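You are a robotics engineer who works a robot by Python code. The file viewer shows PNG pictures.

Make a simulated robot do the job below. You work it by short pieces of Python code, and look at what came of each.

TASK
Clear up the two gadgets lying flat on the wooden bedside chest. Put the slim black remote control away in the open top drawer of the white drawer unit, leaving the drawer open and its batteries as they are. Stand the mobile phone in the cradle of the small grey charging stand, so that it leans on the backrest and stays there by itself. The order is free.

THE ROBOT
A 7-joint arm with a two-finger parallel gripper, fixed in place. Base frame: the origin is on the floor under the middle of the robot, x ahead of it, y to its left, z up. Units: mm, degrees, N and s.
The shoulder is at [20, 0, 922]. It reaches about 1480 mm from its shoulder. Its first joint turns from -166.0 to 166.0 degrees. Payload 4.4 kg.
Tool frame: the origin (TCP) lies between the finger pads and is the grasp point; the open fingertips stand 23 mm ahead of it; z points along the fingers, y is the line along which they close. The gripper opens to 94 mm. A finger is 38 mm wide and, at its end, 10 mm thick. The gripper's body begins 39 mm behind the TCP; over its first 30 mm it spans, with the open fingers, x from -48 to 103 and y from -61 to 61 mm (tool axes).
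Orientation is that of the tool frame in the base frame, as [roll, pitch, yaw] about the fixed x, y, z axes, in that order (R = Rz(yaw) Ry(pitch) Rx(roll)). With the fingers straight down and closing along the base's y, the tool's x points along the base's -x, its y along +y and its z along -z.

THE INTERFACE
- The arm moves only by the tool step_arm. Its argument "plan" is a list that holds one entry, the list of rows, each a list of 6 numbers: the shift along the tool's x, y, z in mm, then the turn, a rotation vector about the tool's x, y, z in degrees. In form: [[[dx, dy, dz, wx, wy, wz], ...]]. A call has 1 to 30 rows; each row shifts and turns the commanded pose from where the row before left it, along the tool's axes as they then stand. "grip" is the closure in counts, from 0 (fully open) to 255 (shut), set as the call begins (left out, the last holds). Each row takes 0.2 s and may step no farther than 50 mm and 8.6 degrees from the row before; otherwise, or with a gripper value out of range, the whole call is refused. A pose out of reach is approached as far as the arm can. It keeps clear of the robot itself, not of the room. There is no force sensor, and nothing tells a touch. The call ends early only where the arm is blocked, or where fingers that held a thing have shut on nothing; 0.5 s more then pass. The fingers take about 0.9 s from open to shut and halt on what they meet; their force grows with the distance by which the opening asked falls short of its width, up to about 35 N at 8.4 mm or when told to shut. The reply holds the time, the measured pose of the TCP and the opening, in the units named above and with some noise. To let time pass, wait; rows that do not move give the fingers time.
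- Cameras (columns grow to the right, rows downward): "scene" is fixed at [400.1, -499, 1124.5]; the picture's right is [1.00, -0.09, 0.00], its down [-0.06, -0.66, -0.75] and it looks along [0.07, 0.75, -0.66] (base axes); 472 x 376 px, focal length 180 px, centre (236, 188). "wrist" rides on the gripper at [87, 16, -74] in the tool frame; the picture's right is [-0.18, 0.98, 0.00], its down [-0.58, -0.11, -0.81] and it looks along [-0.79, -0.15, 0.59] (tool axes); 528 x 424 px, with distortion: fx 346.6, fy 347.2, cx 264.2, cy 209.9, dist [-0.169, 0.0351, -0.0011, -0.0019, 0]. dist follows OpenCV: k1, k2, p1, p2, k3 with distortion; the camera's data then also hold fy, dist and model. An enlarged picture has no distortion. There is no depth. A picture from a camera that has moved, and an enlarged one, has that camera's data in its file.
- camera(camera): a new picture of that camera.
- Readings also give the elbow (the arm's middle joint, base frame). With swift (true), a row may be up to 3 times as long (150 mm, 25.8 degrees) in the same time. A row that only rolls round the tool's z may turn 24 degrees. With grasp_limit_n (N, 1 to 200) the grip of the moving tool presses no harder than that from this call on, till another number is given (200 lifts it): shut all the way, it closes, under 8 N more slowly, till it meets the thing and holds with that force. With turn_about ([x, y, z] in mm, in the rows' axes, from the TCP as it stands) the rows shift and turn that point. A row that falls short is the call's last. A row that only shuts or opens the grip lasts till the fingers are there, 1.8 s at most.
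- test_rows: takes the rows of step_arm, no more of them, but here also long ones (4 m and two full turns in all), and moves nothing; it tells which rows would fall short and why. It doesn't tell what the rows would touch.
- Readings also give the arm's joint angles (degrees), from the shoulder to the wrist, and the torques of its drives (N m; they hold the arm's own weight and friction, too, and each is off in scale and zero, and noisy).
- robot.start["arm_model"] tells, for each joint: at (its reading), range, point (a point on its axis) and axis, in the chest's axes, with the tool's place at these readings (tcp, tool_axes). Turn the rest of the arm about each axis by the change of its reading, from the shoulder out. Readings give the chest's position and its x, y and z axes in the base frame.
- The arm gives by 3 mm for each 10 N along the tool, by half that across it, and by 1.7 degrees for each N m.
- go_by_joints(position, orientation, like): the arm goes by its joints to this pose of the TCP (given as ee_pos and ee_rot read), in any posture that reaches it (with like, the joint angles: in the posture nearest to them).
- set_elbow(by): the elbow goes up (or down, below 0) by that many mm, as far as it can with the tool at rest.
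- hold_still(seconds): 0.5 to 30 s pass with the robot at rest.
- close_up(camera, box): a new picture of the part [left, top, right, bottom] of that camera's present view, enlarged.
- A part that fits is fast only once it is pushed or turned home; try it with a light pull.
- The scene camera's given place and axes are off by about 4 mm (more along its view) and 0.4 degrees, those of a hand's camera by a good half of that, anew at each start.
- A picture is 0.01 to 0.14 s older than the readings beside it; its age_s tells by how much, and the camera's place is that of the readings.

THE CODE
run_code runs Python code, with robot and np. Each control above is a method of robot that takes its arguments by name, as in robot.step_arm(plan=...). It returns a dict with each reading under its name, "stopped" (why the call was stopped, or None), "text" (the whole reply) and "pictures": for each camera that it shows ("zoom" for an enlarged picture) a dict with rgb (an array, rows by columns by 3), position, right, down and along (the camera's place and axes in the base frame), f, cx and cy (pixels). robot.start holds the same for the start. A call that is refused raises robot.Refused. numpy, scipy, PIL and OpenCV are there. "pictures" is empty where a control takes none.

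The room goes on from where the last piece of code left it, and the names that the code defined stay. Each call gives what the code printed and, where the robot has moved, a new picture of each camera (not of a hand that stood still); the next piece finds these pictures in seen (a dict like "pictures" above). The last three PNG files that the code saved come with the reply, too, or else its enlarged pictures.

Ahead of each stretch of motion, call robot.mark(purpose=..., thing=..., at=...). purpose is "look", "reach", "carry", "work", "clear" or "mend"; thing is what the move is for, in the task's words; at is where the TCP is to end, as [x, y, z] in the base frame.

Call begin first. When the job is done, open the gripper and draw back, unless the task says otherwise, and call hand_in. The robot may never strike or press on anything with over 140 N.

Request:
begin()

```text
The code runs in /workdir/runs/start0.
time: 0.0
ee_pos: [195.0, 827.6, 811.2]
ee_rot: [-180.0, 0.0, 180.0]
grip_width: 94.2
joint angles: [-78.1, 23.0, 22.6, 94.4, 0.0, 39.9, 78.1]
joint torques: [-9.45, -51.99, -42.12, -18.95, 1.26, -0.75, 0.3]
elbow: [102.2, 401.2, 1436.0]
chest position: [-0.8, 0.4, 922.1]
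chest axes: [[1.0, 0.0, 0.0], [0.0, 1.0, 0.0], [0.0, 0.0, 1.0]]
at 0 s; pictures: scene, wrist
```

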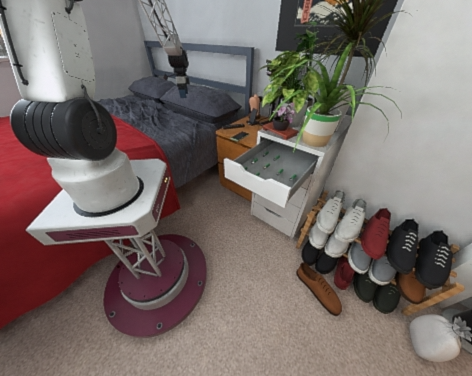

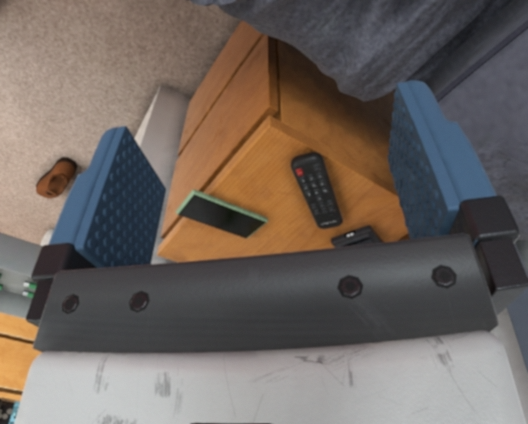

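```python
print(robot.start.keys())
print(robot.start['text'])
print(robot.start['arm_model'])
for k,v in robot.start['pictures'].items():
    print(k,{a:b for a,b in v.items() if a!='rgb'})
z1=robot.close_up(camera='scene',box=[200,85,300,165])
z2=robot.close_up(camera='scene',box=[210,120,330,220])
z3=robot.close_up(camera='wrist',box=[150,100,410,290])
for z in (z1,z2,z3):
    print(z['text']); v=z['pictures']['zoom']; print({a:b for a,b in v.items() if a!='rgb'}, v['rgb'].shape)
```

```text
dict_keys(['stopped', 'text', 'time', 'ee_pos', 'ee_rot', 'grip_width', 'joint angles', 'joint torques', 'elbow', 'chest position', 'chest axes', 'pictures', 'arm_model'])
time: 0.0
ee_pos: [195.0, 827.6, 811.2]
ee_rot: [-180.0, 0.0, 180.0]
grip_width: 94.2
joint angles: [-78.1, 23.0, 22.6, 94.4, 0.0, 39.9, 78.1]
joint torques: [-9.45, -51.99, -42.12, -18.95, 1.26, -0.75, 0.3]
elbow: [102.2, 401.2, 1436.0]
chest position: [-0.8, 0.4, 922.1]
chest axes: [[1.0, 0.0, 0.0], [0.0, 1.0, 0.0], [0.0, 0.0, 1.0]]
{'at': [-78.05, 23.03, 22.61, 94.45, -0.01, 39.91, 78.06], 'range': [[-164.0, 164.0], [-84.0, 118.0], [-26.0, 95.0], [2.0, 147.0], [-164.0, 164.0], [-115.0, 115.0], [-172.0, 172.0]], 'point': [[20.0, 0.0, -221.9], [20.0, 0.0, 0.0], [47.4, 129.4, 311.1], [104.5, 399.3, 512.4], [138.8, 561.4, 390.6], [195.1, 827.7, 65.1], [195.1, 827.7, -4.9]], 'axis': [[0.0, 0.0, -1.0], [-0.9783, 0.207, 0.0], [-0.9783, 0.207, 0.0], [-0.9783, 0.207, 0.0], [0.1328, 0.6277, -0.7671], [-0.9784, 0.2069, -0.0001], [0.0001, 0.0, -1.0]], 'slides': [False, False, False, False, False, False, False], 'tcp': [195.1, 827.7, -111.9], 'tool_axes': [[-1.0, -0.0001, -0.0001], [-0.0001, 1.0, 0.0], [0.0001, 0.0, -1.0]]}
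scene {'position': array([ 400.1, -499. , 1124.5]), 'right': array([ 0.9958, -0.0911,  0.    ]), 'down': array([-0.0601, -0.6569, -0.7516]), 'along': array([ 0.0684,  0.7485, -0.6596]), 'f': 180.4, 'cx': 236.0, 'cy': 188.0, 'age_s': 0.121}
wrist {'position': array([107.6, 843.9, 884.9]), 'right': array([1.839e-01, 9.829e-01, 9.000e-04]), 'down': array([ 0.583 , -0.11  ,  0.8049]), 'along': array([ 0.7913, -0.1476, -0.5933]), 'f': 346.6, 'cx': 264.2, 'cy': 209.9, 'fy': 347.2, 'dist': array([-0.169 ,  0.0351, -0.0011, -0.0019,  0.    ]), 'model': 'radial', 'age_s': 0.119}
4.70 times; it has an f, cx and cy of its own
{'position': array([ 400.1, -499. , 1124.5]), 'right': array([ 0.9958, -0.0911,  0.    ]), 'down': array([-0.0601, -0.6569, -0.7516]), 'along': array([ 0.0684,  0.7485, -0.6596]), 'f': 848.0, 'cx': 170.2, 'cy': 484.1, 'age_s': 0.121} (376, 472, 3)
3.76 times; it has an f, cx and cy of its own
{'position': array([ 400.1, -499. , 1124.5]), 'right': array([ 0.9958, -0.0911,  0.    ]), 'down': array([-0.0601, -0.6569, -0.7516]), 'along': array([ 0.0684,  0.7485, -0.6596]), 'f': 678.4, 'cx': 108.2, 'cy': 255.7, 'age_s': 0.121} (376, 472, 3)
1.94 times; it has an f, cx and cy of its own
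{'position': array([107.6, 843.9, 884.9]), 'right': array([1.839e-01, 9.829e-01, 9.000e-04]), 'down': array([ 0.583 , -0.11  ,  0.8049]), 'along': array([ 0.7913, -0.1476, -0.5933]), 'f': 673.7, 'cx': 229.4, 'cy': 243.2, 'age_s': 0.119} (425, 528, 3)
at 0 s; pictures: 002_zoom.png, 003_zoom.png, 004_zoom.png
```

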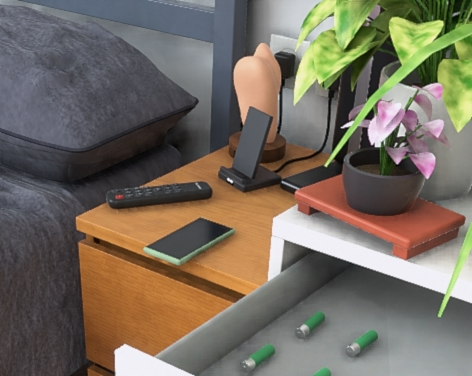

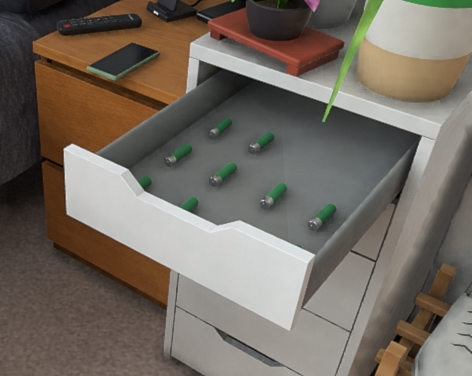

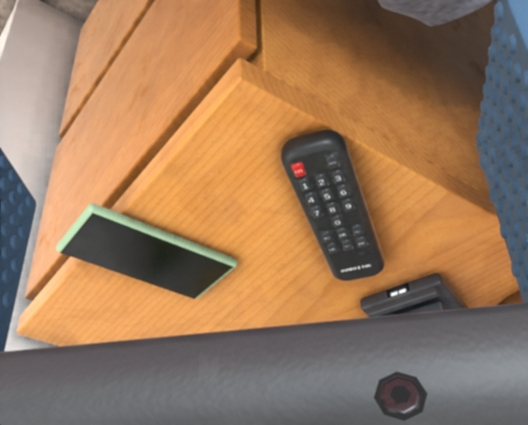

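```python
import cv2, pickle
from PIL import Image
from scipy.spatial.transform import Rotation as Rot
from scipy.optimize import least_squares
np.set_printoptions(precision=2,suppress=True,linewidth=160)
P={}
def zoom(name,cam,box,scale=2):
    z=robot.close_up(camera=cam,box=box)['pictures']['zoom']
    P[name]=z
    show(name,scale)
    return z
def show(name,scale=2,pts=None,lines=None,grid=False,gamma=1.0,fn=None):
    im=P[name]['rgb']
    im=(255*(im/255.)**gamma).astype(np.uint8)
    im=cv2.resize(im,None,fx=scale,fy=scale,interpolation=cv2.INTER_CUBIC)
    tr=lambda uv:tuple(int(round(((c+0.5)*scale-0.5)*16)) for c in uv)
    if lines is not None:
        for L in lines:
            q=[proj(P[name],p) for p in L]
            for a,b in zip(q[:-1],q[1:]):
                cv2.line(im,tr(a),tr(b),(0,255,255),1,cv2.LINE_AA,4)
    if pts is not None:
        for p in pts:
            cv2.circle(im,tr(proj(P[name],p)),40,(255,0,0),1,cv2.LINE_AA,4)
    Image.fromarray(im).save(fn or name+'.png')
def ray(c,uv):
    x=(uv[0]-c['cx'])/c['f']; y=(uv[1]-c['cy'])/c.get('fy',c['f'])
    if 'dist' in c and c['dist'] is not None:
        K=np.array([[c['f'],0,c['cx']],[0,c['fy'],c['cy']],[0,0,1]])
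        x,y=cv2.undistortPoints(np.array([[uv]],float),K,np.array(c['dist'],float))[0,0]
    d=x*c['right']+y*c['down']+c['along']
    return np.array(c['position'],float),d/np.linalg.norm(d)
def proj(c,p):
    d=np.array(p,float)-c['position']
    x=d@c['right']/(d@c['along']); y=d@c['down']/(d@c['along'])
    if 'dist' in c and c['dist'] is not None:
        k1,k2,p1,p2,k3=c['dist']; r2=x*x+y*y; s=1+k1*r2+k2*r2*r2
        x,y=x*s+2*p1*x*y+p2*(r2+2*x*x), y*s+p1*(r2+2*y*y)+2*p2*x*y
    return np.array([c['f']*x+c['cx'],c.get('fy',c['f'])*y+c['cy']])
def tri(*obs):
    A=np.zeros((3,3));b=np.zeros(3)
    for n,uv in obs:
        o,d=ray(P[n],uv);M=np.eye(3)-np.outer(d,d);A+=M;b+=M@o
    p=np.linalg.solve(A,b)
    return p,[round(float(np.linalg.norm(np.cross(p-ray(P[n],uv)[0],ray(P[n],uv)[1]))),1) for n,uv in obs]
def onz(n,uv,z):
    o,d=ray(P[n],uv);return o+d*(z-o[2])/d[2]
def S(u,v,s=2): return ((u+0.5)/s-0.5,(v+0.5)/s-0.5)
P['s0']=robot.start['pictures']['scene'];P['w0']=robot.start['pictures']['wrist']
zoom('sa','scene',[212,108,272,156]);zoom('sb','scene',[235,95,280,131]);zoom('wa','wrist',[160,110,400,280])
```

```text
at 0 s; pictures: sa.png, sb.png, wa.png
```

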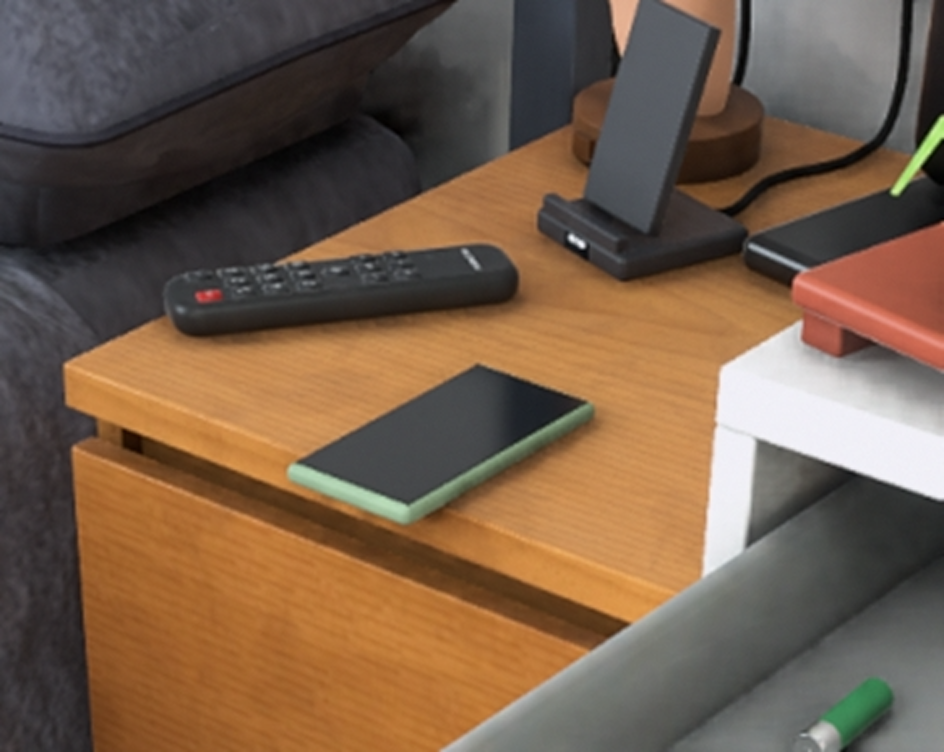

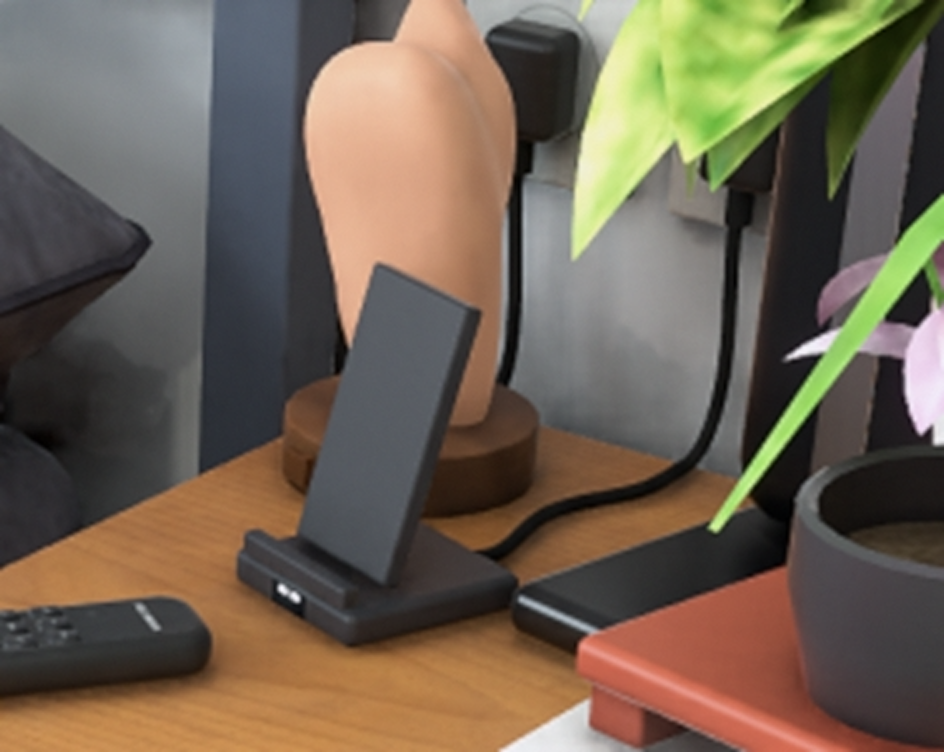

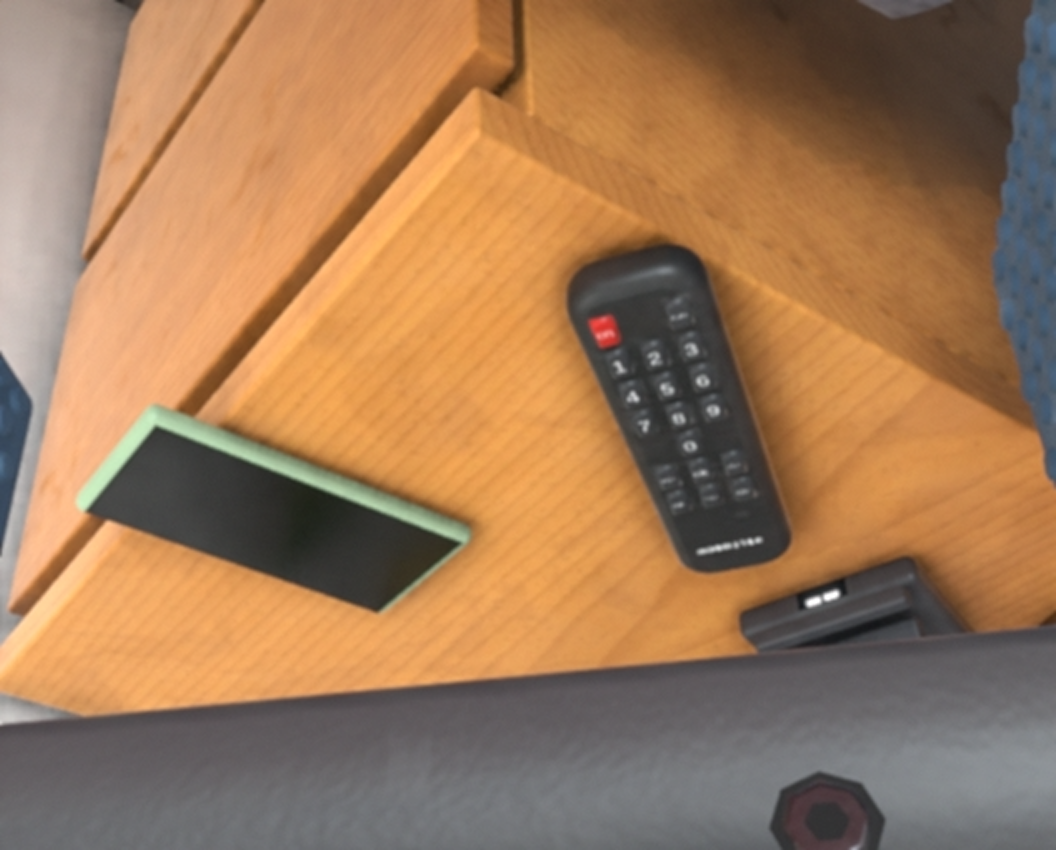

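```python
pairs={'chestFL':((66,364),(481,136)),'chestFLlow':((67,404),(478,90)),'red':((208,295),(604,332)),
'phNL':((297,462),(157,425)),'phNR':((408,505),(85,511)),'phFR':((588,403),(379,611)),'phFL':((478,365),(461,542)),
'logo':((470,260),(730,546)),'led':((577,242),(822,598))}
for k,(a,b) in pairs.items():
    print(k,*tri(('sa',S(*a)),('wa',S(*b))))
zoom('sc','scene',[130,0,350,175]);zoom('sd','scene',[150,30,220,100]);zoom('se','scene',[218,130,322,212])
```

```text
chestFL [372.82 800.25 558.39] [4.4, 4.4]
chestFLlow [372.12 799.61 538.76] [4.7, 4.7]
red [440.89 827.15 577.45] [2.8, 2.8]
phNL [472.76 670.74 565.1 ] [2.9, 2.9]
phNR [517.47 626.51 564.3 ] [2.6, 2.6]
phFR [608.52 718.26 564.32] [1.4, 1.4]
phFL [562.94 760.86 565.77] [1.6, 1.6]
logo [570.51 861.34 575.26] [1.6, 1.6]
led [628.78 897.25 567.17] [0.7, 0.7]
at 0 s; pictures: sc.png, sd.png, se.png
```

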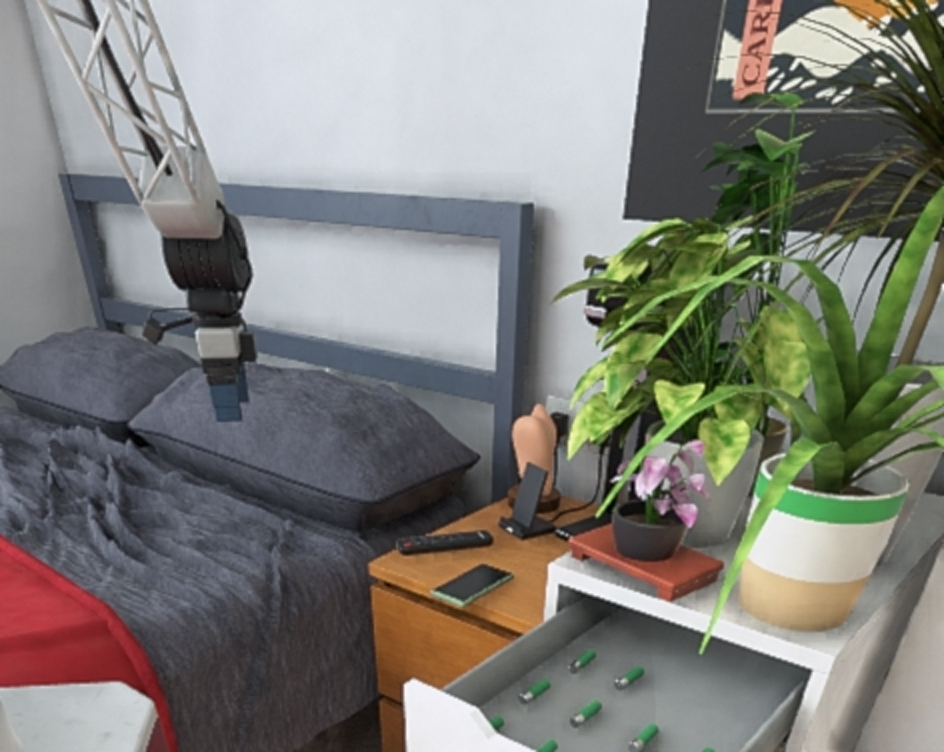

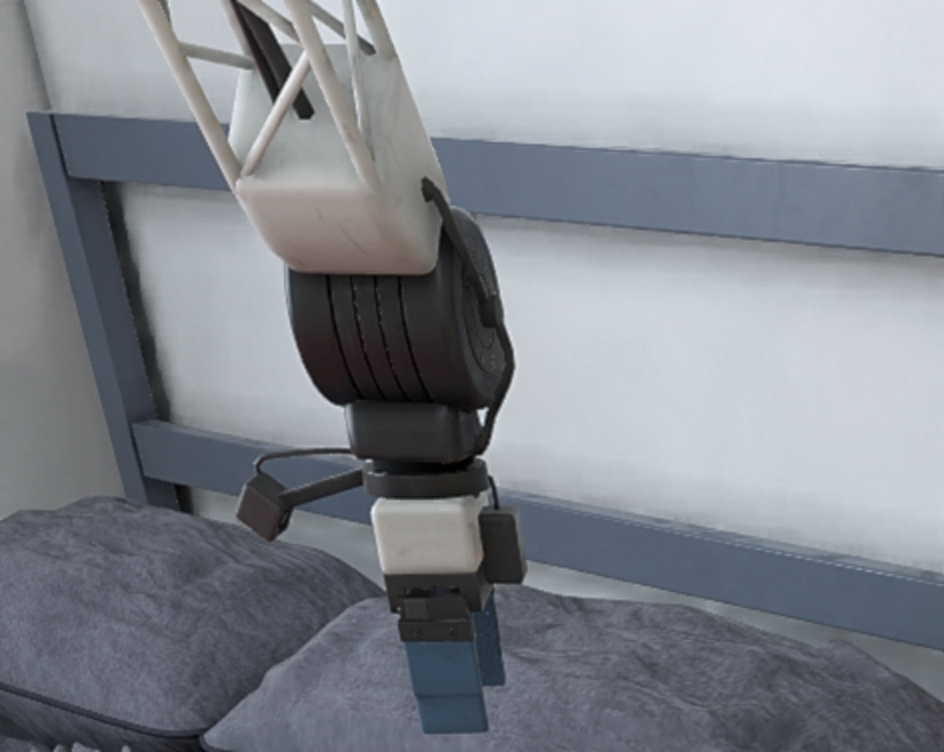

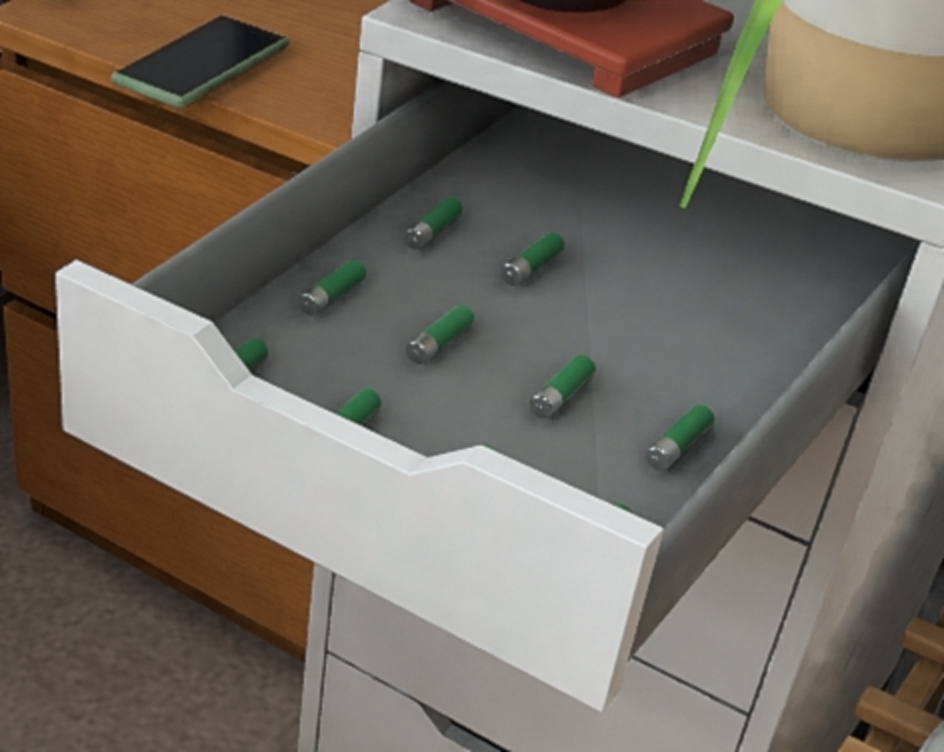

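```python
zoom('sf','scene',[210,110,360,250]);zoom('wb','wrist',[100,60,240,200]);zoom('sg','scene',[250,70,370,170])
```

```text
at 0 s; pictures: sf.png, wb.png, sg.png
```

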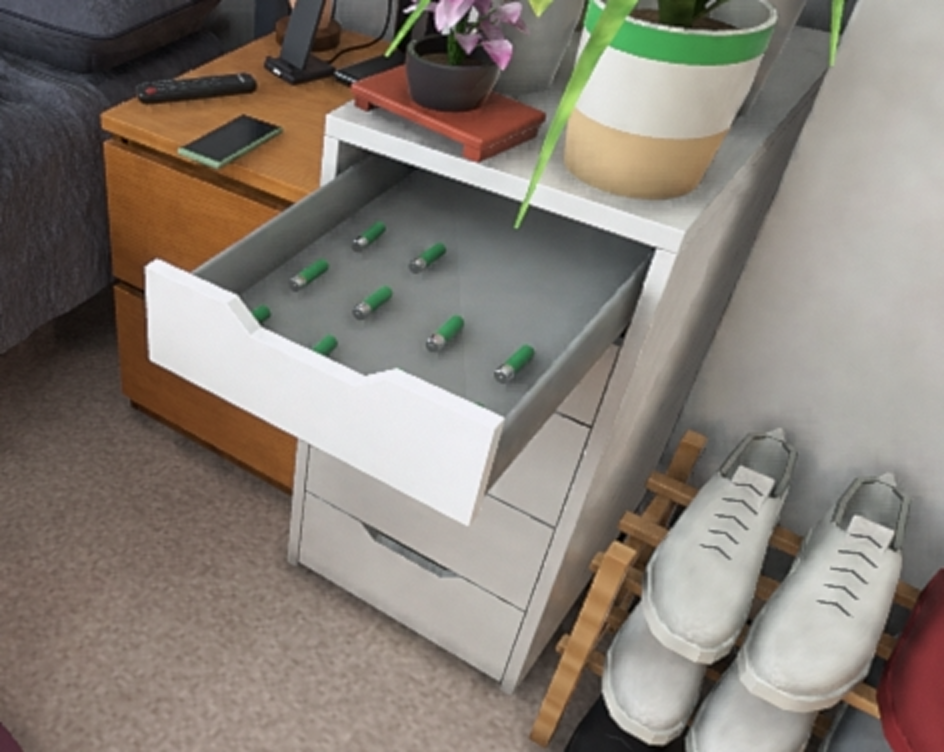

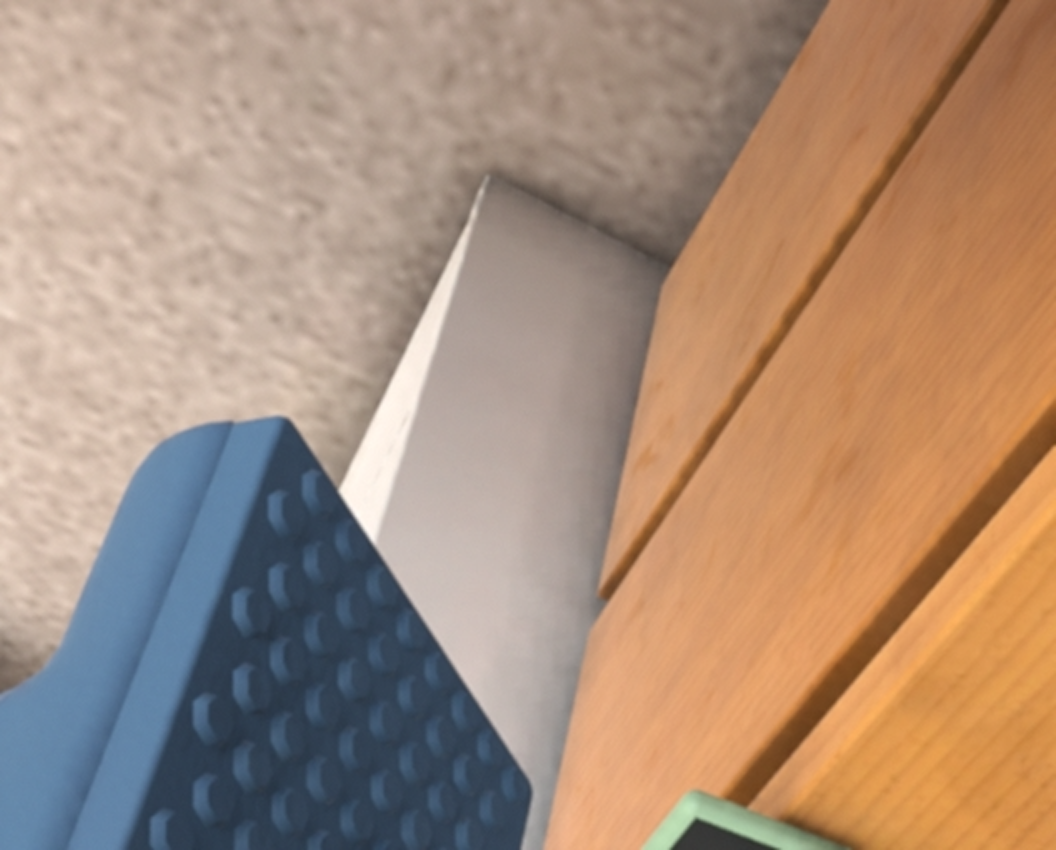

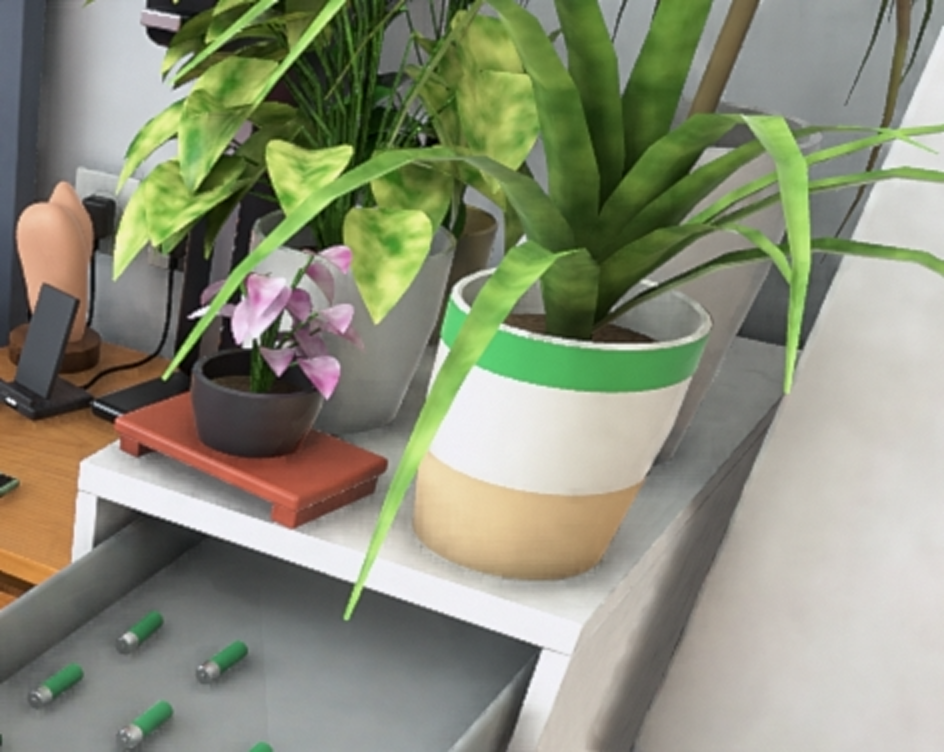

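```python
print('FL foot',tri(('sf',S(288,560)),('wb',S(490,175))), onz('sf',S(288,560),0), onz('wb',S(490,175),0))
print('FR foot',onz('sf',S(511,695),0))
for z in (690,700,710):
    print(z,onz('sf',S(327,114),z),onz('sf',S(684,230),z),onz('sf',S(826,70),z))
print('chest front',[onz('wa',S(*p),557) for p in [(481,136),(0,690),(85,717),(1030,428)]])
print('chest front',[onz('sa',S(*p),557) for p in [(66,364),(672,597),(570,125),(770,118),(910,152)]])
for z in (660,670,680):
    print(z,[onz('se',S(*p),z) for p in [(57,272),(76,261),(646,543),(662,528)]])
```

```text
FL foot (array([608.69, 441.88,   8.2 ]), [4.7, 4.7]) [605.74 446.     0.  ] [618.6  438.55   0.  ]
FR foot [865.35 187.89   0.  ]
690 [614.19 471.89 690.  ] [881.41 206.44 690.  ] [1209.35  538.04  690.  ]
700 [609.27 449.54 700.  ] [870.34 190.21 700.  ] [1190.72  514.18  700.  ]
710 [604.34 427.2  710.  ] [859.26 173.97 710.  ] [1172.1   490.31  710.  ]
chest front [array([379.48, 800.94, 557.  ]), array([657.37, 528.5 , 557.  ]), array([689.62, 556.79, 557.  ]), array([545.29, 970.36, 557.  ])]
chest front [array([369.55, 796.25, 557.  ]), array([617.5 , 544.54, 557.  ]), array([ 652.52, 1087.32,  557.  ]), array([ 765.9 , 1087.93,  557.  ]), array([ 832.11, 1029.57,  557.  ])]
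660 [array([411.18, 238.21, 660.  ]), array([421.65, 248.06, 660.  ]), array([652.25,   1.59, 660.  ]), array([662.14,  10.44, 660.  ])]
670 [array([410.95, 222.34, 670.  ]), array([421.19, 231.98, 670.  ]), array([646.83,  -9.19, 670.  ]), array([656.5 ,  -0.53, 670.  ])]
680 [array([410.71, 206.47, 680.  ]), array([420.73, 215.9 , 680.  ]), array([641.4 , -19.97, 680.  ]), array([650.86, -11.49, 680.  ])]
at 0 s; pictures: none, as the robot has not moved
```

```python
q=np.sqrt(.5)
eU=np.array([q,-q,0]);eV=np.array([q,q,0]);eZ=np.array([0,0,1.])
def UV(p): return np.array([p@eU,p@eV,p[2]])
def W(u,v,z): return u*eU+v*eV+z*eZ
def onpl(n,uv,nrm,c):
    o,d=ray(P[n],uv);return o+d*(c-o@nrm)/(d@nrm)
print('front panel',[UV(onpl('se',S(*p),eV,443)) for p in [(57,272),(63,428),(646,543),(602,709),(236,388),(412,473)]])
for U0 in (150,160,170):
  print('left wall',U0,[UV(onpl('se',S(*p),eU,U0)) for p in [(140,283),(445,83),(220,320),(515,107)]])
print('right wall',[UV(onpl('se',S(*p),eU,450)) for p in [(665,525),(915,245),(633,655),(868,378)]])
bat=[((417,237),(455,207)),((513,272),(556,242)),((312,302),(358,270)),((419,350),(466,315)),((543,404),(585,364)),((660,456),(706,414)),((258,348),(258,348)),((371,399),(371,399))]
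for z in (595,605,615):
    print(z)
    for a,b in bat: print('  ',UV(onz('se',S(*a),z)),UV(onz('se',S(*b),z)))
print('stand')
print([UV(onz('sb',S(*p),557)) for p in [(238,578),(350,646),(517,602)]])
print([UV(onz('wa',S(*p),557)) for p in [(742,612),(912,558)]])
print('remote',[UV(onz('wa',S(*p),570)) for p in [(570,290),(700,260),(685,565),(790,545)]])
```

```text
front panel [array([138.02, 443.  , 674.21]), array([136.6 , 443.  , 573.51]), array([466.47, 443.  , 676.87]), array([466.1 , 443.  , 576.29]), array([253.93, 443.  , 655.77]), array([354.73, 443.  , 655.59])]
left wall 150 [array([150.  , 493.62, 647.61]), array([150.  , 794.14, 649.56]), array([150.  , 564.65, 587.3 ]), array([150.  , 896.17, 593.41])]
left wall 160 [array([160.  , 482.02, 657.43]), array([160.  , 776.35, 659.34]), array([160.  , 551.58, 598.35]), array([160.  , 876.28, 604.34])]
left wall 170 [array([170.  , 470.42, 667.25]), array([170.  , 758.57, 669.12]), array([170.  , 538.52, 609.41]), array([170.  , 856.39, 615.27])]
right wall [array([450.  , 512.41, 631.03]), array([450.  , 811.97, 638.84]), array([450.  , 516.62, 542.74]), array([450.  , 810.46, 547.9 ])]
595
   [193.92 704.52 595.  ] [192.48 750.4  595.  ]
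   [259.98 707.63 595.  ] [262.67 754.14 595.  ]
   [186.63 604.49 595.  ] [187.5  650.18 595.  ]
   [261.25 603.46 595.  ] [262.84 650.34 595.  ]
   [340.17 603.64 595.  ] [339.41 651.   595.  ]
   [409.3 603.  595. ] [411.5  651.47 595.  ]
   [190.69 547.26 595.  ] [190.69 547.26 595.  ]
   [266.56 548.21 595.  ] [266.56 548.21 595.  ]
605
   [202.26 689.9  605.  ] [200.85 734.9  605.  ]
   [267.07 692.94 605.  ] [269.71 738.58 605.  ]
   [195.11 591.76 605.  ] [195.96 636.58 605.  ]
   [268.33 590.75 605.  ] [269.88 636.73 605.  ]
   [345.76 590.92 605.  ] [345.   637.38 605.  ]
   [413.58 590.3  605.  ] [415.74 637.85 605.  ]
   [199.1  535.61 605.  ] [199.1  535.61 605.  ]
   [273.54 536.54 605.  ] [273.54 536.54 605.  ]
615
   [210.6  675.27 615.  ] [209.22 719.41 615.  ]
   [274.17 678.26 615.  ] [276.76 723.02 615.  ]
   [203.59 579.02 615.  ] [204.43 622.98 615.  ]
   [275.4  578.03 615.  ] [276.92 623.13 615.  ]
   [351.34 578.2  615.  ] [350.6  623.76 615.  ]
   [417.85 577.59 615.  ] [419.97 624.22 615.  ]
   [207.5  523.95 615.  ] [207.5  523.95 615.  ]
   [280.51 524.86 615.  ] [280.51 524.86 615.  ]
stand
[array([-228.53, 1098.69,  557.  ]), array([-156.2 , 1073.13,  557.  ]), array([-131.77, 1148.29,  557.  ])]
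[array([-151.54, 1073.32,  557.  ]), array([-220.19, 1101.1 ,  557.  ])]
remote [array([-273.53,  884.97,  570.  ]), array([-305.38,  909.08,  570.  ]), array([-179.14, 1015.2 ,  570.  ]), array([-212.01, 1038.96,  570.  ])]
at 0 s; pictures: none, as the robot has not moved
```

```python
print('pot base',[UV(onz('sg',S(*p),702)) for p in [(416,530),(530,579),(600,562)]])
print('tray feet',[UV(onz('sg',S(*p),702)) for p in [(121,450),(294,529),(374,492)]])
for name,p in [('tip',(347,617)),('bend',(530,255)),('root',(572,335)),('tip2',(165,378)),('bend2',(420,153))]:
    print(name,[UV(onpl('sg',S(*p),eV,v)) for v in (550,600,650,700,750,830)])
zoom('sh','scene',[280,80,345,165]);zoom('wc','wrist',[270,135,370,240])
```

```text
pot base [array([352.73, 797.4 , 702.  ]), array([437.49, 779.86, 702.  ]), array([463.9 , 831.27, 702.  ])]
tray feet [array([128.14, 778.94, 702.  ]), array([288.74, 746.05, 702.  ]), array([305.02, 833.49, 702.  ])]
tip [array([410.09, 550.  , 766.37]), array([391.89, 600.  , 737.49]), array([373.69, 650.  , 708.61]), array([355.49, 700.  , 679.72]), array([337.29, 750.  , 650.84]), array([308.16, 830.  , 604.62])]
bend [array([450.38, 550.  , 950.92]), array([435.43, 600.  , 936.92]), array([420.47, 650.  , 922.92]), array([405.52, 700.  , 908.92]), array([390.57, 750.  , 894.92]), array([366.65, 830.  , 872.52])]
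root [array([476.26, 550.  , 924.19]), array([463.4 , 600.  , 908.04]), array([450.53, 650.  , 891.88]), array([437.67, 700.  , 875.72]), array([424.8 , 750.  , 859.57]), array([404.22, 830.  , 833.72])]
tip2 [array([286.77, 550.  , 860.47]), array([258.62, 600.  , 839.18]), array([230.47, 650.  , 817.88]), array([202.32, 700.  , 796.59]), array([174.18, 750.  , 775.29]), array([129.14, 830.  , 741.22])]
bend2 [array([394.55, 550.  , 980.87]), array([375.09, 600.  , 969.28]), array([355.64, 650.  , 957.7 ]), array([336.18, 700.  , 946.11]), array([316.73, 750.  , 934.53]), array([285.6, 830. , 916. ])]
at 0 s; pictures: sh.png, wc.png
```

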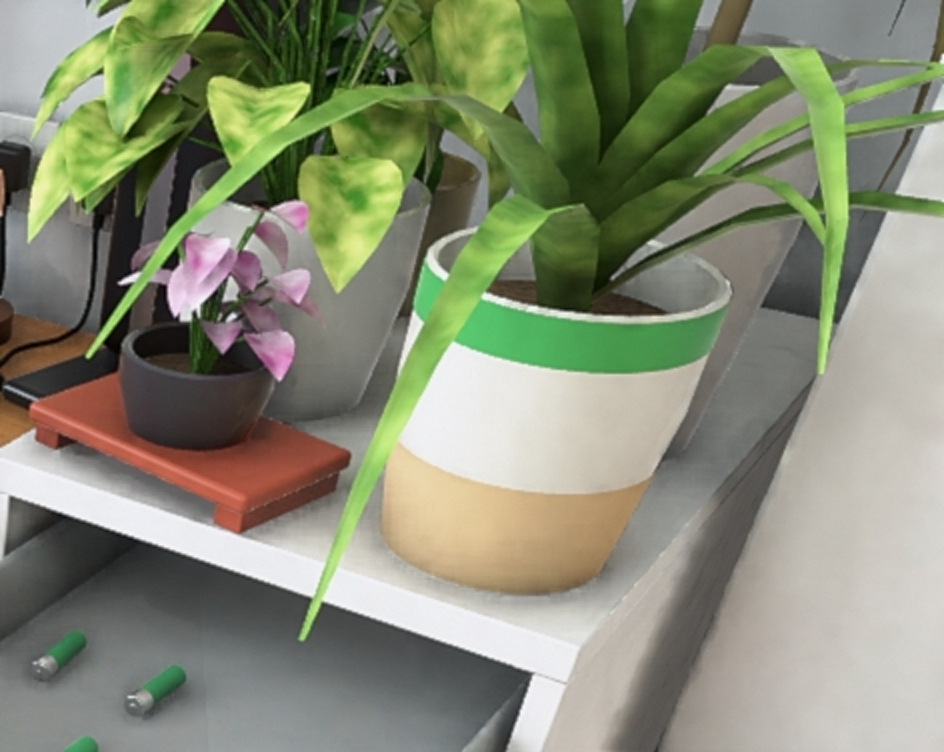

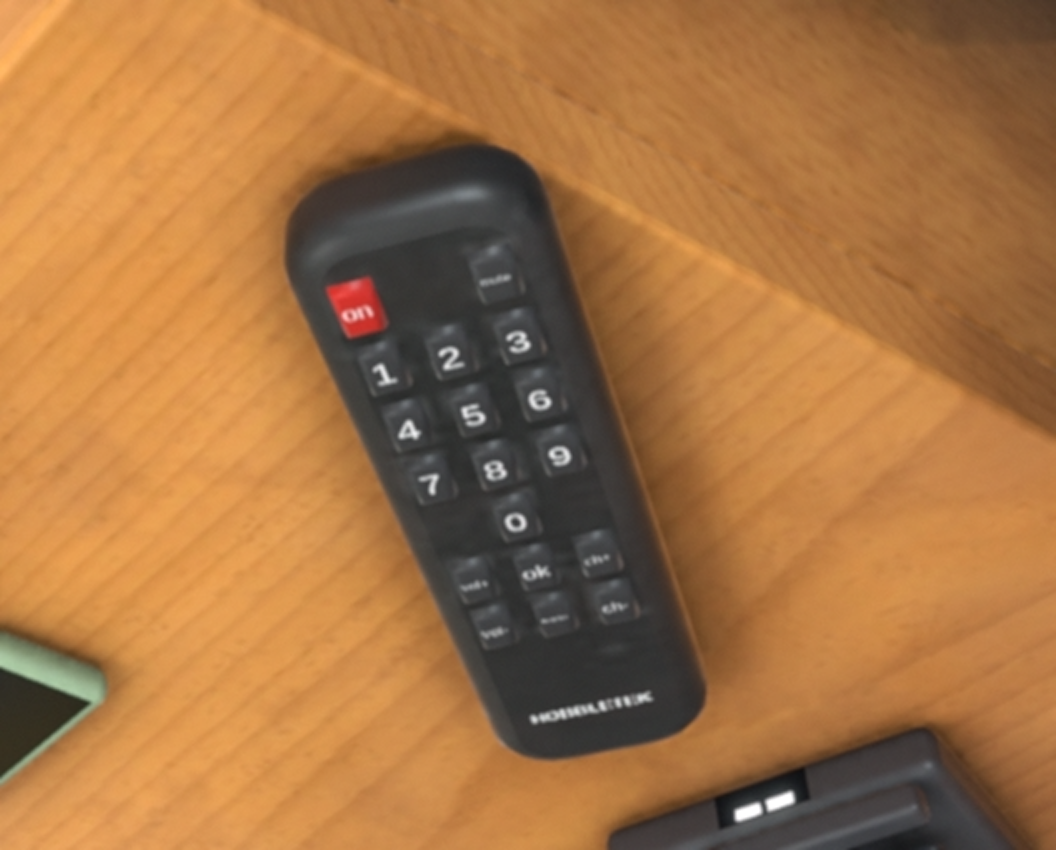

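```python
AM=robot.start['arm_model'];CH=np.array([0,0,922.1])
q0=np.array(AM['at']);QR=np.array(AM['range'])
def fk(qq,full=False):
    R=np.eye(3);t=np.zeros(3);pts=[]
    for i in range(7):
        a=np.array(AM['axis'][i]);a=a/np.linalg.norm(a);p=np.array(AM['point'][i])
        pts.append(R@p+t+CH)
        Ri=Rot.from_rotvec(a*np.radians(qq[i]-q0[i])).as_matrix()
        t=t+R@(p-Ri@p);R=R@Ri
    pos=R@np.array(AM['tcp'])+t+CH;RR=R@np.array(AM['tool_axes']).T
    return (pos,RR,pts) if full else (pos,RR)
def ik(p,R,seed):
    seed=np.array(seed,float)
    def f(x):
        a,b=fk(x);return np.r_[a-p,300*Rot.from_matrix(b@R.T).as_rotvec(),0.003*(x-seed)]
    s=least_squares(f,np.clip(seed,QR[:,0]+.1,QR[:,1]-.1),bounds=(QR[:,0],QR[:,1]));return s.x,np.linalg.norm(s.fun[:6])
def toolR(az,tilt,camfar=False):
    # az: base azimuth of 'forward'; tilt>0: fingers point forward
    f=np.array([np.cos(np.radians(az)),np.sin(np.radians(az)),0]);t=np.radians(tilt)
    z=f*np.sin(t)-eZ*np.cos(t);x=-f*np.cos(t)-eZ*np.sin(t)
    if camfar:x=-x
    return np.c_[x,np.cross(z,x),z]
def RofE(e): return Rot.from_euler('xyz',e,degrees=True).as_matrix()
cmd=[np.array(robot.start['ee_pos'],float),RofE(robot.start['ee_rot'])]
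last=robot.start
from scipy.ndimage import gaussian_filter1d
from scipy.spatial.transform import Slerp
def path(wps,v=40,w=7,blend=25,start=None,ramp=3):
    st=start or cmd
    ps=[st[0]]+[np.array(a,float) for a,b in wps];Rs=Rot.from_matrix([st[1]]+[b for a,b in wps])
    L=[max(np.linalg.norm(ps[i+1]-ps[i]),np.degrees((Rs[i+1]*Rs[i].inv()).magnitude())*v/w,1e-3) for i in range(len(wps))]
    s=np.r_[0,np.cumsum(L)];N=2001;ss=np.linspace(0,s[-1],N)
    pp=np.c_[[np.interp(ss,s,[p[k] for p in ps]) for k in range(3)]].T
    qq=Slerp(s,Rs)(np.clip(ss,0,s[-1])).as_quat()
    for i in range(1,N):
        if qq[i]@qq[i-1]<0:qq[i]*=-1
    X=np.c_[pp,qq]
    if len(wps)>1 and blend>0:
        Xp=np.r_[2*X[0]-X[:0:-1],X,2*X[-1]-X[-2::-1]]
        X=gaussian_filter1d(Xp,blend/s[-1]*N,axis=0)[N-1:2*N-1]
    n=int(np.ceil(s[-1]/v))+ramp
    vel=np.minimum(1,np.minimum(np.arange(n)+1,n-np.arange(n))/(ramp+1));u=np.cumsum(vel)/vel.sum()
    idx=np.round(u*(N-1)).astype(int)
    return [(X[i,:3],Rot.from_quat(X[i,3:]).as_matrix()) for i in idx]
def rows_of(poses,start=None):
    p,R=start or cmd;rows=[]
    for a,b in poses:
        rows.append([float(x) for x in np.r_[R.T@(a-p),Rot.from_matrix(R.T@b).as_rotvec(degrees=True)]]);p,R=a,b
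    return rows
def run(poses,name=None,**kw):
    global last
    r=robot.step_arm(plan=[rows_of(poses)],**kw);last=r
    cmd[0],cmd[1]=poses[-1]
    print(r['text']);print('stopped',r['stopped'],'err',np.array(r['ee_pos'])-cmd[0],Rot.from_matrix(RofE(r['ee_rot'])@cmd[1].T).as_rotvec(degrees=True),'UV',UV(np.array(r['ee_pos'])))
    return r
def counts(w): return int(round(255*(1-w/94.2)))
print('post',[UV(onpl('sc',S(*p),eV,1290)) for p in [(532,205),(510,490)]])
print('pillow corner',[UV(onz('sc',S(480,457),z)) for z in (600,640,680)],[UV(onz('sc',S(378,500),z)) for z in (600,640,680)])
print('duvet edge',[UV(onpl('sc',S(365,560),eU,u)) for u in (-330,-380,-430)],[UV(onpl('sc',S(250,560),eU,u)) for u in (-330,-380,-430)])
for nm,p in dict(on=(357,312),mute=(495,278),two=(451,358),zero=(515,522),ok=(536,572),mid=(555,619),logo=(592,708),farend=(615,750)).items():
    print(nm,onz('wc',S(*p),576))
for p in [(290,270),(497,730),(550,205),(705,680)]: print(onz('wc',S(*p),568))
print('near end bottom',onz('wc',S(395,160),559))
```

```text
post [array([-327.02, 1290.  , 1025.88]), array([-345.84, 1290.  ,  548.5 ])]
pillow corner [array([-426.  , 1287.27,  600.  ]), array([-345.02, 1183.77,  640.  ]), array([-264.05, 1080.26,  680.  ])] [array([-416.29,  967.37,  600.  ]), array([-336.06,  888.27,  640.  ]), array([-255.83,  809.16,  680.  ])]
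duvet edge [array([-330.  ,  840.51,  549.74]), array([-380.  ,  887.64,  519.98]), array([-430.  ,  934.78,  490.22])] [array([-330.  ,  601.66,  629.82]), array([-380.  ,  636.43,  604.2 ]), array([-430.  ,  671.2 ,  578.59])]
on [447.3  828.03 576.  ]
mute [443.32 851.   576.  ]
two [461.64 842.46 576.  ]
zero [508.74 850.51 576.  ]
ok [524.65 853.5  576.  ]
mid [540.29 856.3  576.  ]
logo [572.05 862.18 576.  ]
farend [588.3  866.26 576.  ]
[443.75 817.7  568.  ]
[588.61 843.02 568.  ]
[436.39 861.04 568.  ]
[578.17 885.43 568.  ]
near end bottom [430.57 837.05 559.  ]
at 0 s; pictures: none, as the robot has not moved
```

```python
Rg=toolR(10,20);pg=np.array([485,846.6,588.])
pre=pg-Rg[:,2]*85
ps=path([(pre,Rg)],v=42)
print(len(ps),robot.test_rows(plan=[rows_of(ps)])['text'])
robot.mark(purpose='reach',thing='slim black remote control',at=pg.tolist())
r=run(ps)
print(r['pictures'].keys())
P['w1']=robot.camera(camera='wrist')['pictures']['wrist']
```

```text
11 every row is in reach
time: 2.6
ee_pos: [457.0, 841.0, 668.0]
ee_rot: [-179.8, 19.8, -170.0]
grip_width: 94.2
joint angles: [-65.5, 34.5, 27.8, 82.4, -35.6, 28.7, 86.0]
joint torques: [-8.33, -64.8, -43.6, -16.82, 1.02, -0.91, 0.23]
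elbow: [233.8, 466.9, 1315.5]
joints allow a turn about the tool's z of: [90.0, -260.0]
chest position: [-0.8, 0.4, 922.1]
chest axes: [[1.0, 0.0, 0.0], [0.0, 1.0, 0.0], [0.0, 0.0, 1.0]]
stopped None err [ 0.63 -0.55  0.13] [-0.22  0.16 -0.07] UV [-271.53  917.82  668.  ]
dict_keys([])
at 3 s; pictures: scene, wrist
```

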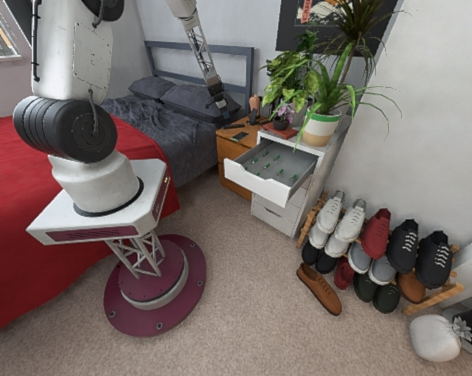

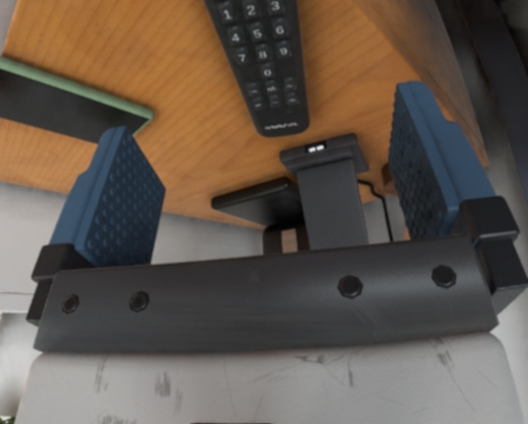

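```python
zoom('w1a','wrist',[180,0,360,145]);zoom('w1b','wrist',[260,115,390,220]);zoom('s1a','scene',[195,85,270,145])
```

```text
at 3 s; pictures: w1a.png, w1b.png, s1a.png
```

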